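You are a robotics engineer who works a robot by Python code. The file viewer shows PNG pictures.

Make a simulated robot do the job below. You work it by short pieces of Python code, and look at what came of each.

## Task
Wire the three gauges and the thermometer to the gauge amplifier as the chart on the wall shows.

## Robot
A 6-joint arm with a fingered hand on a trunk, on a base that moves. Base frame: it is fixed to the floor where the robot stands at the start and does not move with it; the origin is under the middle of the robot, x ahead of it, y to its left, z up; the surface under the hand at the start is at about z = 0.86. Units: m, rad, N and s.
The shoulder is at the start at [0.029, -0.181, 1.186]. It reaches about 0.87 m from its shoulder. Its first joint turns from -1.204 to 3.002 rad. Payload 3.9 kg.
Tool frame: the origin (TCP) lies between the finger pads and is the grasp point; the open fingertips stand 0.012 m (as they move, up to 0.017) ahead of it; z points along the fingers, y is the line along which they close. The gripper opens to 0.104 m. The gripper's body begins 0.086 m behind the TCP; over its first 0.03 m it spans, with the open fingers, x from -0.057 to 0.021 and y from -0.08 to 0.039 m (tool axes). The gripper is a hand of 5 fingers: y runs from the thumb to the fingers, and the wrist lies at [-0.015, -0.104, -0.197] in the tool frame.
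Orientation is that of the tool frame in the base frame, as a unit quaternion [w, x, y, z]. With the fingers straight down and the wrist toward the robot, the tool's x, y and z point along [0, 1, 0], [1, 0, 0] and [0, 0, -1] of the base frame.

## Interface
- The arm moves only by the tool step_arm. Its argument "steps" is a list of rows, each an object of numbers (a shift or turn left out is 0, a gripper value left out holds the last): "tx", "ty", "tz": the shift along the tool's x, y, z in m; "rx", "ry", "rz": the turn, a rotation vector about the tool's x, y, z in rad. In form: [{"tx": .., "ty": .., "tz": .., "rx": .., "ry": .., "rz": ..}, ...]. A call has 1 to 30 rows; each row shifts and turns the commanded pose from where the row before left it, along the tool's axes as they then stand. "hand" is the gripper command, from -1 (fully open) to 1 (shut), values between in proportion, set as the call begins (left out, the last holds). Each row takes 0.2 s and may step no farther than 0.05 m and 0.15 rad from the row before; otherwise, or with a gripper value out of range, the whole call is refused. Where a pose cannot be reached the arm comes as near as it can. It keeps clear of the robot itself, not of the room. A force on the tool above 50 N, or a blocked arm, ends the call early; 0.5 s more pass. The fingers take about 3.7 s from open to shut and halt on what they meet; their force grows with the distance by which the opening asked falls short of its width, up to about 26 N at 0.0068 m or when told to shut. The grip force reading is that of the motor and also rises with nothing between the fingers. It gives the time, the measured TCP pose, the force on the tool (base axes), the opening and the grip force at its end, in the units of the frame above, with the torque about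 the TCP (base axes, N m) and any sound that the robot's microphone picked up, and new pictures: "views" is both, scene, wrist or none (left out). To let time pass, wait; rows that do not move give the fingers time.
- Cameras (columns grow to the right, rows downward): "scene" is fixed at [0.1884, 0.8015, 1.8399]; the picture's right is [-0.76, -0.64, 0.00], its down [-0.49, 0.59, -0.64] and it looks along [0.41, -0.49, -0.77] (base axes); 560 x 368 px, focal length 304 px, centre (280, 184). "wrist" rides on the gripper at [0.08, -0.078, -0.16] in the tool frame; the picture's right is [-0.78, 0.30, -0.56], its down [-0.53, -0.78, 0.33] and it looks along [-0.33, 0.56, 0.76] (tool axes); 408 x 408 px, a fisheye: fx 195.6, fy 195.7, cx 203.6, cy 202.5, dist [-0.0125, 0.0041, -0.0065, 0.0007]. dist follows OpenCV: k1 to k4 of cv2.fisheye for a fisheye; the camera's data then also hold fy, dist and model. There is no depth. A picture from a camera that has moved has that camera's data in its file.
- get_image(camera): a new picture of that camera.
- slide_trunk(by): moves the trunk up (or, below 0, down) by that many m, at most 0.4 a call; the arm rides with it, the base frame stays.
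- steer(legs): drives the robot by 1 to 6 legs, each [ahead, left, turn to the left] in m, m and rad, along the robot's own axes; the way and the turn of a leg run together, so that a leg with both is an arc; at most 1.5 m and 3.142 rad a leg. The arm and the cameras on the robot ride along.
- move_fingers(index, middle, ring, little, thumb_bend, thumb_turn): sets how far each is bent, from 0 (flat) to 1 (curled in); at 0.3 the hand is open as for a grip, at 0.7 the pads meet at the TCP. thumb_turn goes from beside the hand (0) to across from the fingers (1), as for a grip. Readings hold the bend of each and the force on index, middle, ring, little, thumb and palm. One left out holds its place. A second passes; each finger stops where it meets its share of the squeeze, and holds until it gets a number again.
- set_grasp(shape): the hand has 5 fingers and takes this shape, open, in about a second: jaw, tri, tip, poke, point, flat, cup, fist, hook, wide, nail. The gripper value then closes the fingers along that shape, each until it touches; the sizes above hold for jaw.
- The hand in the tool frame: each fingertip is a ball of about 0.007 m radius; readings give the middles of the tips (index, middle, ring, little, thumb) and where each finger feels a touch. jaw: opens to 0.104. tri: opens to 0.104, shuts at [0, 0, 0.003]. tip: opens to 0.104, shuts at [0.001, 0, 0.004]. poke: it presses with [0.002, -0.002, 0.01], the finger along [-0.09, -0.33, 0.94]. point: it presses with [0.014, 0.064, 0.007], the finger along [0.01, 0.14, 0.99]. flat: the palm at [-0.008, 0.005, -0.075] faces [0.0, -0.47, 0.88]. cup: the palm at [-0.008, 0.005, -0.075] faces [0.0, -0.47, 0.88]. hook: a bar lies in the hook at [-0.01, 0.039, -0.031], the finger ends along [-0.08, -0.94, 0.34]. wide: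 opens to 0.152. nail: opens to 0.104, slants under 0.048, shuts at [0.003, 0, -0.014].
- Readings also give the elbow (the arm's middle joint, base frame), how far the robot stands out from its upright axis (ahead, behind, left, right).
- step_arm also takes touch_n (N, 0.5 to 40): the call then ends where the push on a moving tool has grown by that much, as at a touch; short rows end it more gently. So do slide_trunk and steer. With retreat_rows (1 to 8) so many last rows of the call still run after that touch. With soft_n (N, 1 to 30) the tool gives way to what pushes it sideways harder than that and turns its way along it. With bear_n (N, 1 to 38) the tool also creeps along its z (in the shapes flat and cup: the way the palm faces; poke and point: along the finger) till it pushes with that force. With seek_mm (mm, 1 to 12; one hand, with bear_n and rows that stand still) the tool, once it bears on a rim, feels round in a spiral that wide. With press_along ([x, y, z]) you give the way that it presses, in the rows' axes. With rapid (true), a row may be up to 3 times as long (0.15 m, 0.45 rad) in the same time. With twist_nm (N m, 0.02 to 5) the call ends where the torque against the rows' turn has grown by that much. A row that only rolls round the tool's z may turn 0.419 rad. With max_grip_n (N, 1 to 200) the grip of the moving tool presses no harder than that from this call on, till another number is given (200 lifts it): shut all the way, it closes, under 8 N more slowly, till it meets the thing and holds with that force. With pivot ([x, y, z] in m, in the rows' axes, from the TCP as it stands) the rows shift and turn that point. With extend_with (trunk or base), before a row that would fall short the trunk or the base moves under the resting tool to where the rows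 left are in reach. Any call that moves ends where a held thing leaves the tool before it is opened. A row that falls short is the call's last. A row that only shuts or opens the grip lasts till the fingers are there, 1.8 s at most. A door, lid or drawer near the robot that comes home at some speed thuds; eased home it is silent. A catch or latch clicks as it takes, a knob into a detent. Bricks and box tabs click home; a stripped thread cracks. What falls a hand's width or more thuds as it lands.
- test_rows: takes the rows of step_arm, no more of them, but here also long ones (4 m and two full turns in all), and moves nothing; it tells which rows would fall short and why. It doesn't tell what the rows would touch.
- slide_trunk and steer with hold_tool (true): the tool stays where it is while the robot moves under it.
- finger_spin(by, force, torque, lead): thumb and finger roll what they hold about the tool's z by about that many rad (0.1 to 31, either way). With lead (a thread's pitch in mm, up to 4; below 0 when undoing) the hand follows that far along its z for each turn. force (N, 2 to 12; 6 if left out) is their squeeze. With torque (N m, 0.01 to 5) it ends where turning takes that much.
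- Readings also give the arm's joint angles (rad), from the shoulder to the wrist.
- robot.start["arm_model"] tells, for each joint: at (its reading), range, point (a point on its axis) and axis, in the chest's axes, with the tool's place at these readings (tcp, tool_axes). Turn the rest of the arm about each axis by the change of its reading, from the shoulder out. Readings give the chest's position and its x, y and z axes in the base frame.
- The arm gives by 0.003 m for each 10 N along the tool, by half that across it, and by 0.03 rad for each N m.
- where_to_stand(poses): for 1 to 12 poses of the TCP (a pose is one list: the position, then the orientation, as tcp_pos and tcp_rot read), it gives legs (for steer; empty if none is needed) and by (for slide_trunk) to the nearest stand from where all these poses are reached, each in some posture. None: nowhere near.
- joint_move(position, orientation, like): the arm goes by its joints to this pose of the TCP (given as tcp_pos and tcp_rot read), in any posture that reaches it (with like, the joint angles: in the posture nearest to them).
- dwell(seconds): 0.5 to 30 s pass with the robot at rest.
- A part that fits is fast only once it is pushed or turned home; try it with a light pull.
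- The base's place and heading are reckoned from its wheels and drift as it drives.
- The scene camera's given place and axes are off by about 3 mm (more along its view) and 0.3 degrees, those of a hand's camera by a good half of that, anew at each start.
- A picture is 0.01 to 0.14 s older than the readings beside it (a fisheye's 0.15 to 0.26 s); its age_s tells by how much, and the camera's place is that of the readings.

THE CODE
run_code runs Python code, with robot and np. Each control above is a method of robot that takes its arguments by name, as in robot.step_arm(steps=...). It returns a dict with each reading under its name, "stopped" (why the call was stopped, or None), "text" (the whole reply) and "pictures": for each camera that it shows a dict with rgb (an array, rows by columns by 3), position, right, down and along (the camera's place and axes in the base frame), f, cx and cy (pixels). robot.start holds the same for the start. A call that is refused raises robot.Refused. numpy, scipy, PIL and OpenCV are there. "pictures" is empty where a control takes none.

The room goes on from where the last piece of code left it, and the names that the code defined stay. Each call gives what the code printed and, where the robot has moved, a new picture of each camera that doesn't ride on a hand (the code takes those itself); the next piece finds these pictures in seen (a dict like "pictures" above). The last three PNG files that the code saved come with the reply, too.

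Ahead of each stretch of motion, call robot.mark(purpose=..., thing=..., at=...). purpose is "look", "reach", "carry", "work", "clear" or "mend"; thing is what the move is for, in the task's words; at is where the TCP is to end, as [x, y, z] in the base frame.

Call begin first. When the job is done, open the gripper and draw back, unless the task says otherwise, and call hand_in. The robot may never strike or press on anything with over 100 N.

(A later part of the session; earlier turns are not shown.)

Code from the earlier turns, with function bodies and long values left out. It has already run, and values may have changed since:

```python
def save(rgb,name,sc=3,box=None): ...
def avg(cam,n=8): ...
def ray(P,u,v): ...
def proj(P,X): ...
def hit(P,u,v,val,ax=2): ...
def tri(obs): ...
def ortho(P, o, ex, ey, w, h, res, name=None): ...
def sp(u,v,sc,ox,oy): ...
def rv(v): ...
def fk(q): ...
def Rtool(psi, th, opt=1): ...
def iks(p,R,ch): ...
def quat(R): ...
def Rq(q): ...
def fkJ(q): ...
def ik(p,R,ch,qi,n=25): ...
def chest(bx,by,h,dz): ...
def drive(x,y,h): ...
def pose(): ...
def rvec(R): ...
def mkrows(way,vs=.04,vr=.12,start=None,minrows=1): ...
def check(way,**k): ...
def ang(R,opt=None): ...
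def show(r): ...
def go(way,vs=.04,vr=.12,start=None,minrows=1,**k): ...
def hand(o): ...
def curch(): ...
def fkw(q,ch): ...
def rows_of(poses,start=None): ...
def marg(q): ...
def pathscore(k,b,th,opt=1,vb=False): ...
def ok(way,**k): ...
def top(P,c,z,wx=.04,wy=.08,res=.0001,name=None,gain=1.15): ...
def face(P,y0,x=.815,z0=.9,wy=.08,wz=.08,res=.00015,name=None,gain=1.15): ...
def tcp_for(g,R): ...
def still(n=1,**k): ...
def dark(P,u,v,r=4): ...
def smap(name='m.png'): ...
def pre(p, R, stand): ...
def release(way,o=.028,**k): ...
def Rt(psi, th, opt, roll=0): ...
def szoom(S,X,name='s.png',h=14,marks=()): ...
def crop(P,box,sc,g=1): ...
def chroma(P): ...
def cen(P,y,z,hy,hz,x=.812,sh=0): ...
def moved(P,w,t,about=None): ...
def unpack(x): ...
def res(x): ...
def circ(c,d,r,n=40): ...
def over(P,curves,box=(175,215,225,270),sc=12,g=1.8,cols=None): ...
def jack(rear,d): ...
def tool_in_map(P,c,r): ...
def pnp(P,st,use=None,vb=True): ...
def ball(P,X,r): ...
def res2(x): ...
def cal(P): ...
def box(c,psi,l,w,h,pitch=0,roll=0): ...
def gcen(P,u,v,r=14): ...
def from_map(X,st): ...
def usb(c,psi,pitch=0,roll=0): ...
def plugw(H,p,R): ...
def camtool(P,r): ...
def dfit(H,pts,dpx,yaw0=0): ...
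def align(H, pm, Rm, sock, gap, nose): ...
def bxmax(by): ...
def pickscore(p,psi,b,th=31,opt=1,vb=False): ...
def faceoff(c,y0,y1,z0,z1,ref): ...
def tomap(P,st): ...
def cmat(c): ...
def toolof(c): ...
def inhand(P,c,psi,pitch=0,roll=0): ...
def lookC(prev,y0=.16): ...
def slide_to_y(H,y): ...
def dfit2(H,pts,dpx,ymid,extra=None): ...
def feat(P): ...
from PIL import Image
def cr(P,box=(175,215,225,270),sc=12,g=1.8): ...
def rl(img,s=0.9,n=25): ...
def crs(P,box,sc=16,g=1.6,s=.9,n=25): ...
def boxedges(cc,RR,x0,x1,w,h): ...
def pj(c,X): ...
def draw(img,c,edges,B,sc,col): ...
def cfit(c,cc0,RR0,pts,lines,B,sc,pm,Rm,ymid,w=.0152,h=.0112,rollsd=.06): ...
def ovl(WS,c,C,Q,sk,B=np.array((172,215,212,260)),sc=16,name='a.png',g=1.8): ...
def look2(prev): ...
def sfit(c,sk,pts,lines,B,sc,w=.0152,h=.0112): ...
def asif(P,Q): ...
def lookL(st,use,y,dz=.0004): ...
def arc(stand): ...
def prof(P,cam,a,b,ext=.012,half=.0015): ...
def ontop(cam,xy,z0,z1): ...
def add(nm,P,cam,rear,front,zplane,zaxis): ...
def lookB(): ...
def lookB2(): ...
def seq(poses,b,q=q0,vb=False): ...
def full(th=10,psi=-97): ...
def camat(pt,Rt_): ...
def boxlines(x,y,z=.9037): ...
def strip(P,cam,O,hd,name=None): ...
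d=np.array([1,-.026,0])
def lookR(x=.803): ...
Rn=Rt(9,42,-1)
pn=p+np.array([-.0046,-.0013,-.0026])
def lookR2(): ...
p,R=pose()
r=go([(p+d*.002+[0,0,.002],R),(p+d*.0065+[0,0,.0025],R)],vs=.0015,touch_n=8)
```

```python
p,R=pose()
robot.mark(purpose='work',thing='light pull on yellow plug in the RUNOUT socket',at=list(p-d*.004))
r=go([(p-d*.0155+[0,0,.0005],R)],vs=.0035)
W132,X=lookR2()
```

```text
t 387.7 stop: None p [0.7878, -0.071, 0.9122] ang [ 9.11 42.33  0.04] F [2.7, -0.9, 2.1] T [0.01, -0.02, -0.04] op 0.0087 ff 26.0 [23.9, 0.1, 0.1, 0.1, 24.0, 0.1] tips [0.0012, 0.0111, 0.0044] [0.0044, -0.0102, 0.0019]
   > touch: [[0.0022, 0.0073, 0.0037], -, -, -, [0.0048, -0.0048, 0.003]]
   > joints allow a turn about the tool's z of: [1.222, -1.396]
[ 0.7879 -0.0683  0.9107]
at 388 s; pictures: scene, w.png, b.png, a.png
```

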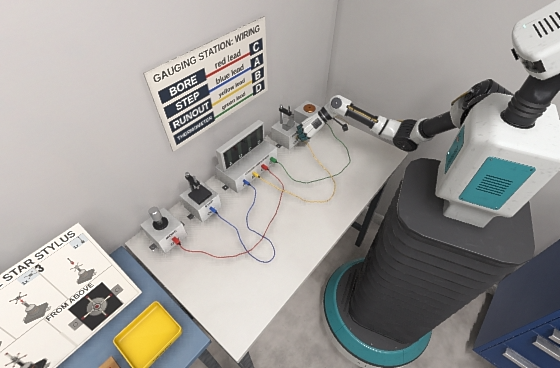

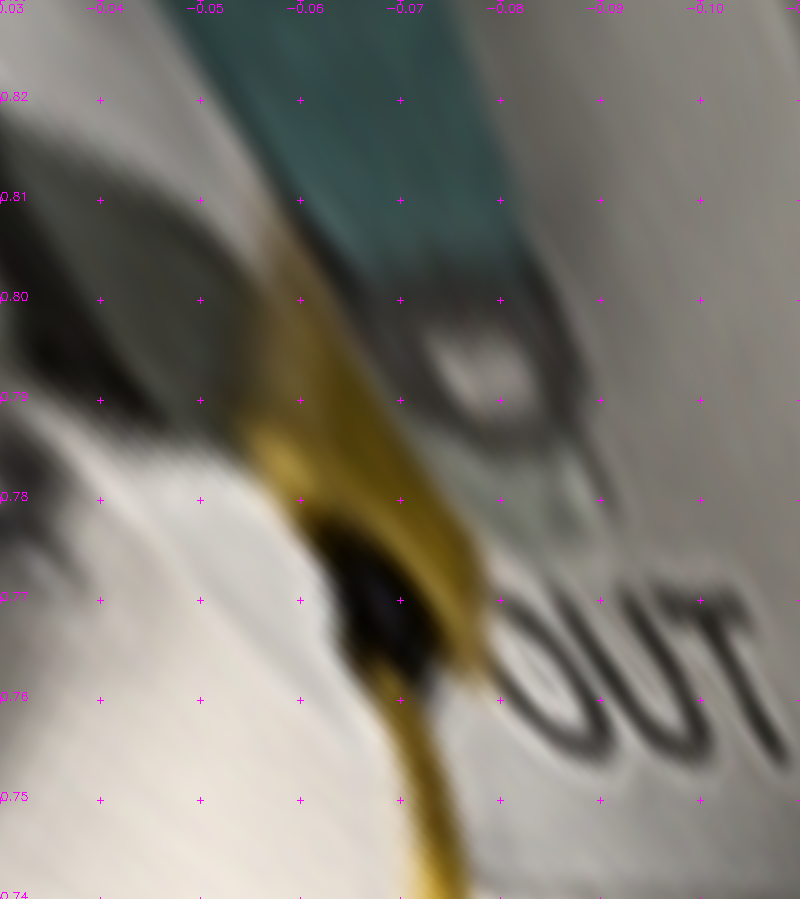

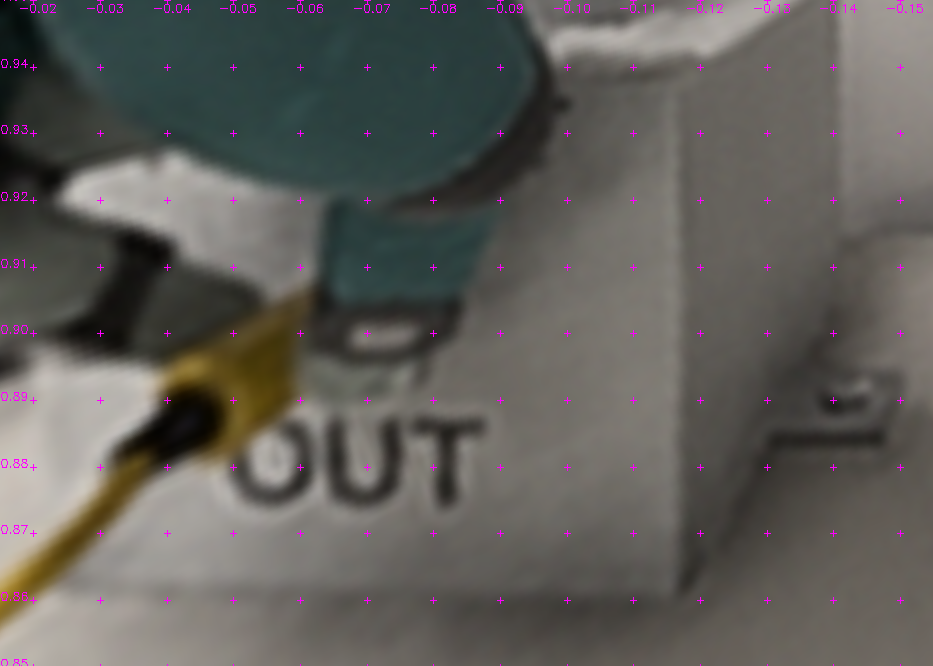

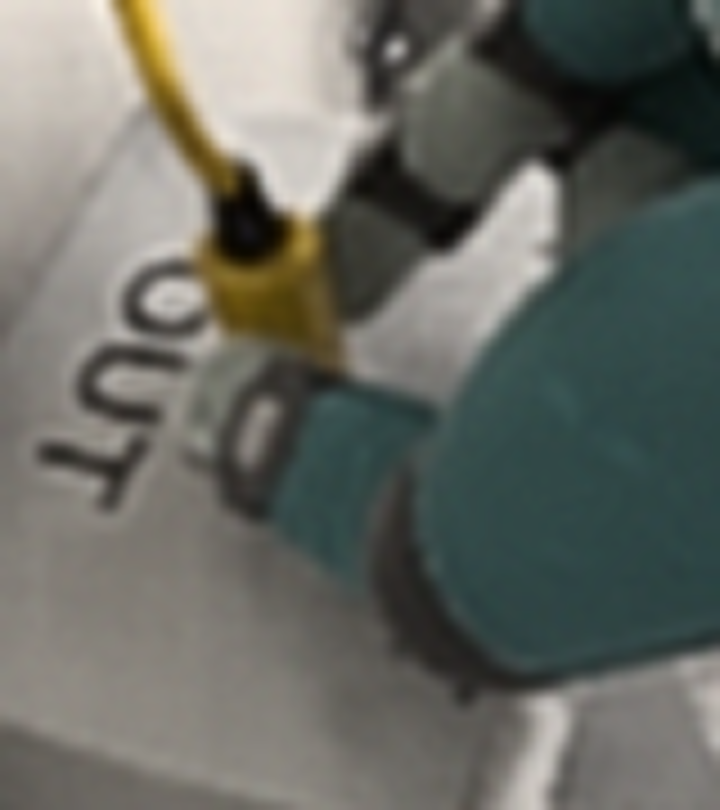

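```python
p,R=pose()
pe=np.array([.60,-.05,1.0]);Re=Rt(-55,15,-1)
way=[(p+[-.025,0,.04],R),(np.array([.69,-.06,.985]),Rt(-20,22,-1)),(pe,Re)]
if ok(way):
    robot.mark(purpose='clear',thing='yellow plug in the RUNOUT socket',at=list(pe))
    r=still(1,hand=hand(.03))
    W133=avg('wrist',16)
    r=go(way,hand=-1)
    W134=avg('wrist',24);X=cal(W134);X['rgb']=rl(W134['rgb'],.9,15)
    save(X['rgb'].clip(0,255),'b.png',3)
    Image.fromarray(crs(W133,(160,200,240,290),8,1.3,n=15)).save('a.png')
    smap()
```

```text
every row is in reach
t 389.8 stop: None p [0.7863, -0.0691, 0.9117] ang [ 9.22 42.22  0.01] F [0.0, -0.5, -0.2] T [0.04, 0.0, 0.02] op 0.0324 ff 0.0 [0.1, 0.0, 0.0, 0.0, 0.1, 0.1] tips [-0.0002, 0.0229, 0.0044] [0.0011, -0.0227, 0.0021]
   > mean force: [0.97, -0.12, 0.45]
   > joints allow a turn about the tool's z of: [1.222, -1.396]
t 392.8 stop: None p [0.599, -0.0507, 0.9998] ang [-54.16  15.22   0.03] F [0.4, 0.3, 0.0] T [-0.03, 0.01, -0.02] op 0.0909 ff 0.0 [0.0, 0.0, 0.0, 0.1, 0.1, 0.0] tips [-0.0006, 0.0577, 0.0015] [-0.0003, -0.0598, 0.0016]
   > joints allow a turn about the tool's z of: [0.0, -0.873]
Traceback (most recent call last):
  File "code212", line 10, in <module>
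    save(X['rgb'].clip(0,255),'b.png',3)
    ~~~~^^^^^^^^^^^^^^^^^^^^^^^^^^^^^^^^
  File "code1", line 11, in save
    im=Image.fromarray(rgb)
TypeError: Cannot handle this data type: (1, 1, 3), <f8
at 399 s; pictures: scene
```

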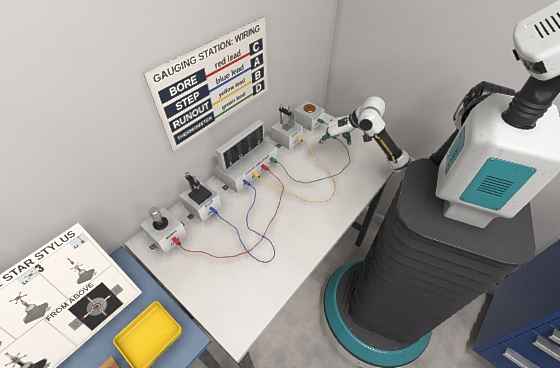

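```python
save(X['rgb'].clip(0,255).astype(np.uint8),'b.png',3)
Image.fromarray(crs(W133,(160,200,240,290),8,1.3,n=15)).save('a.png')
S=avg('scene',12);save(S['rgb'],'m.png',5,(125,10,375,275))
```

```text
at 404 s; pictures: b.png, a.png, m.png
```

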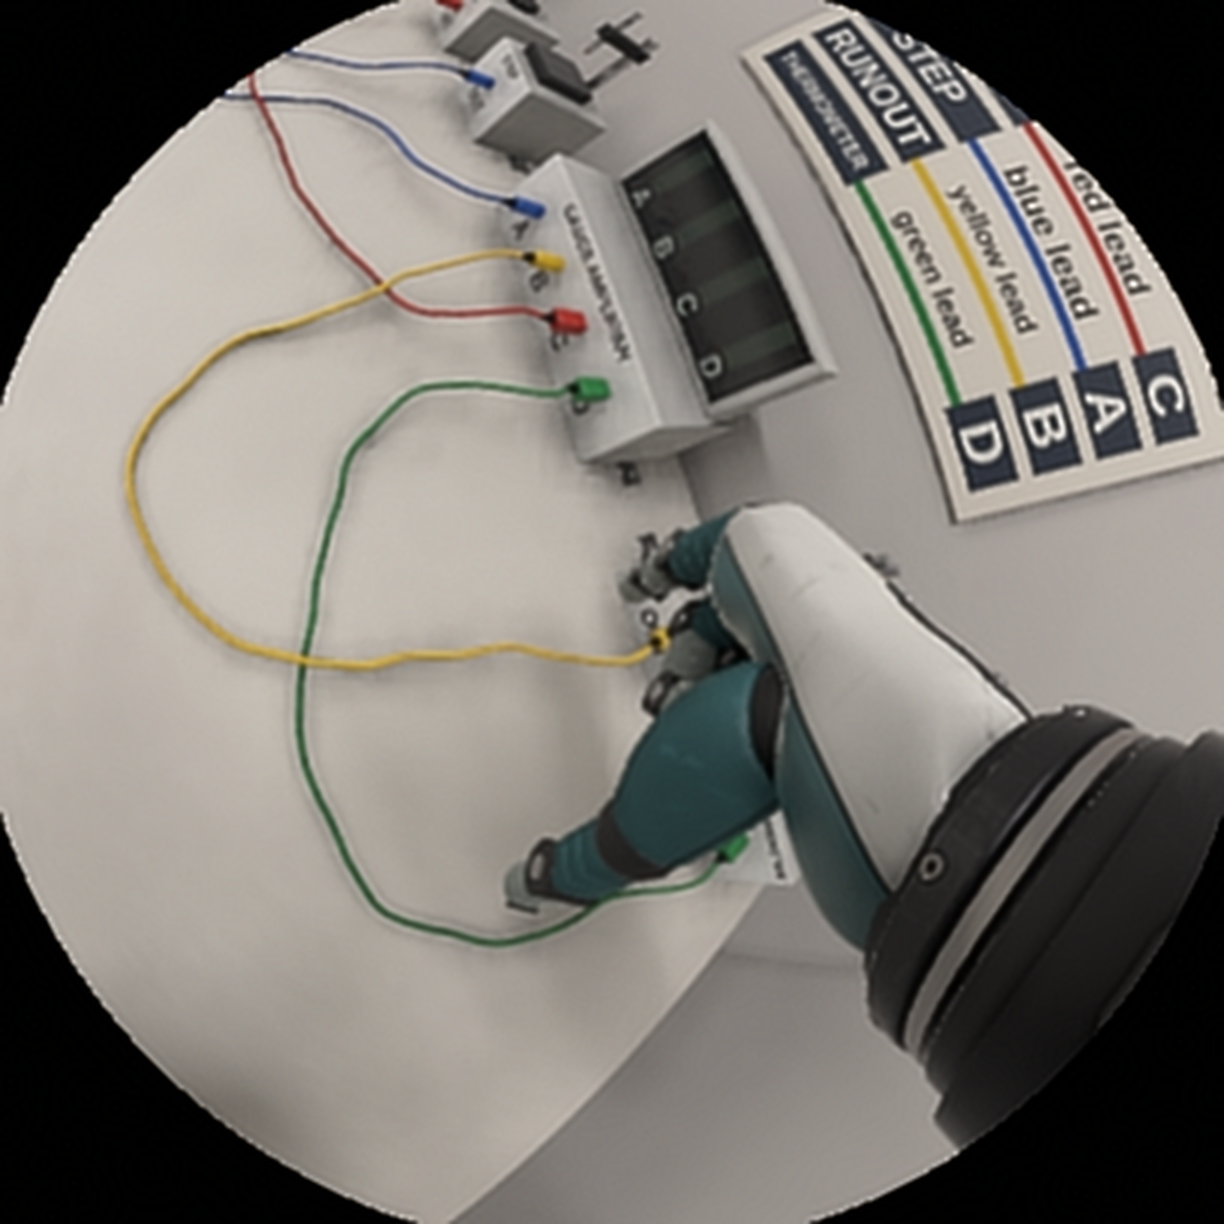

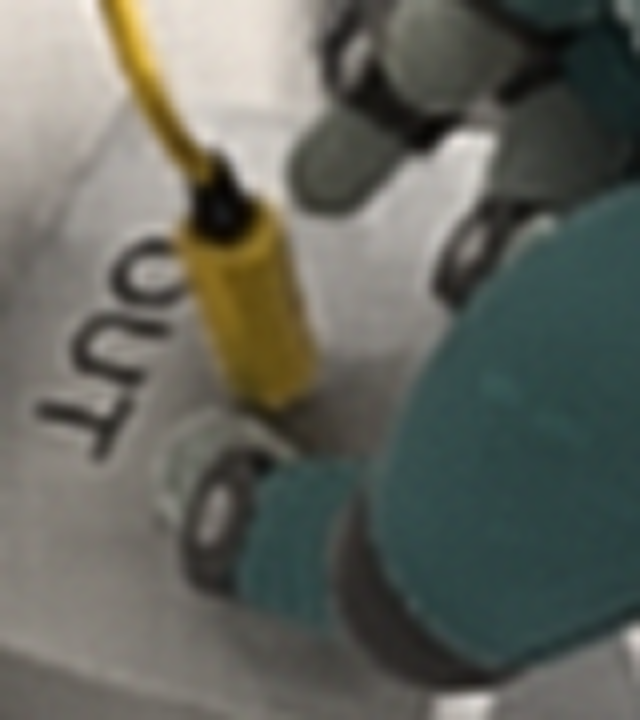

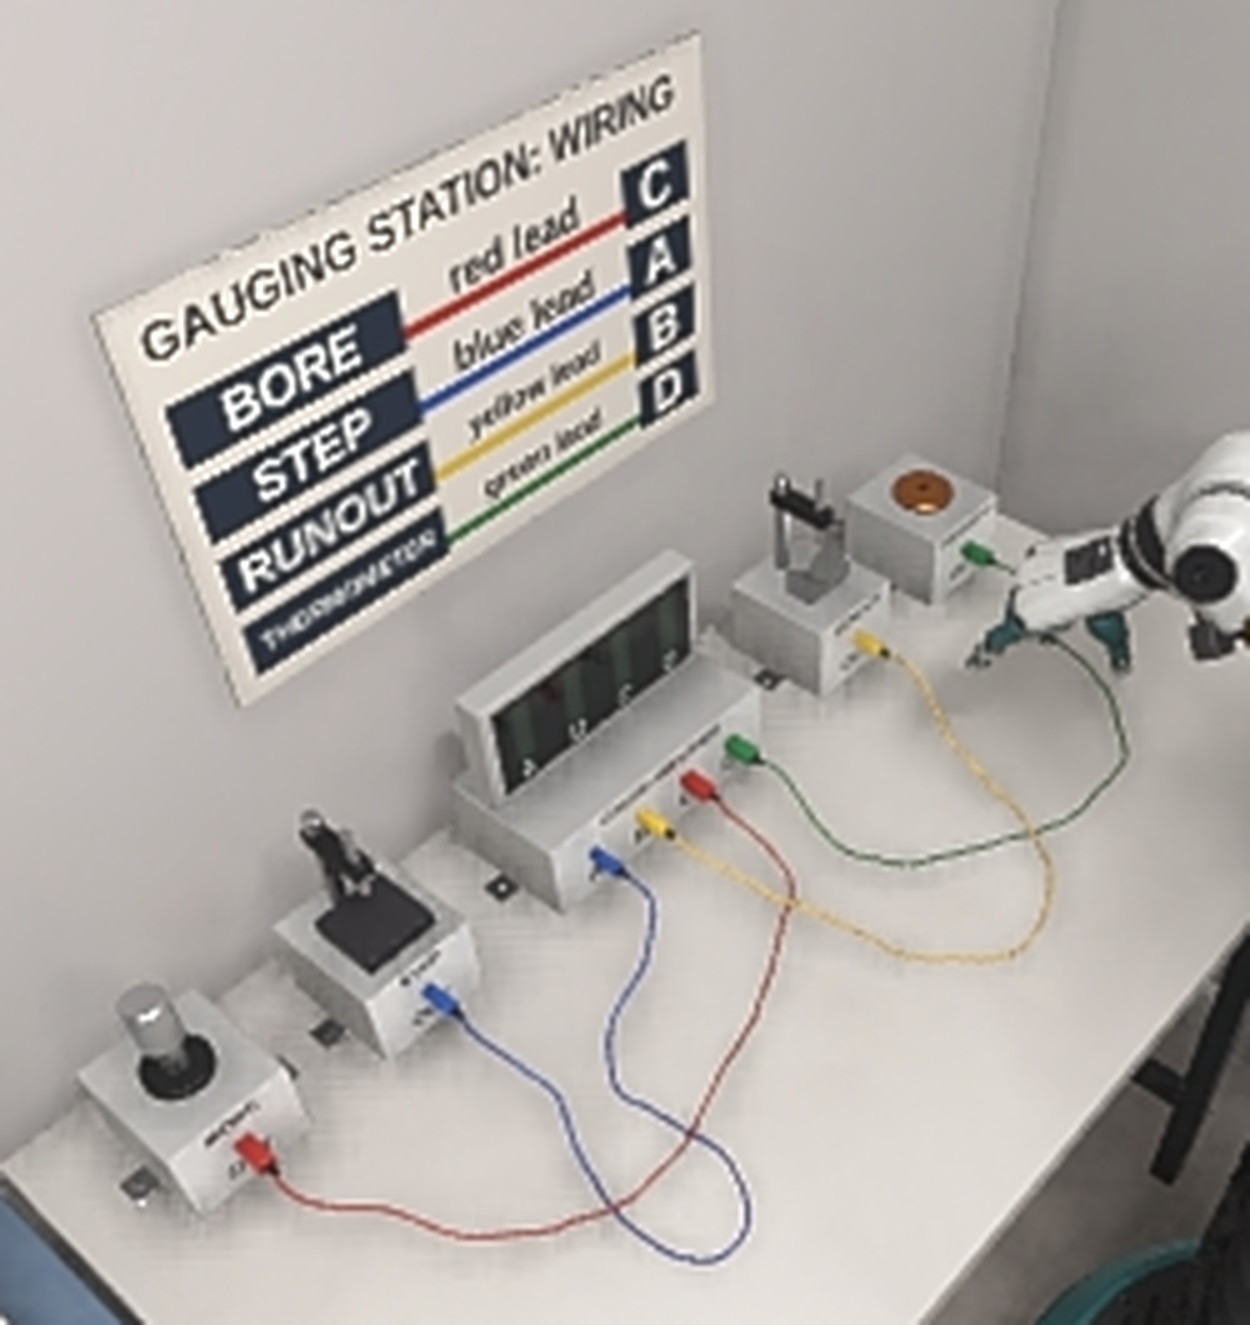

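Request:
hand_in()

```text
Handed in.
```

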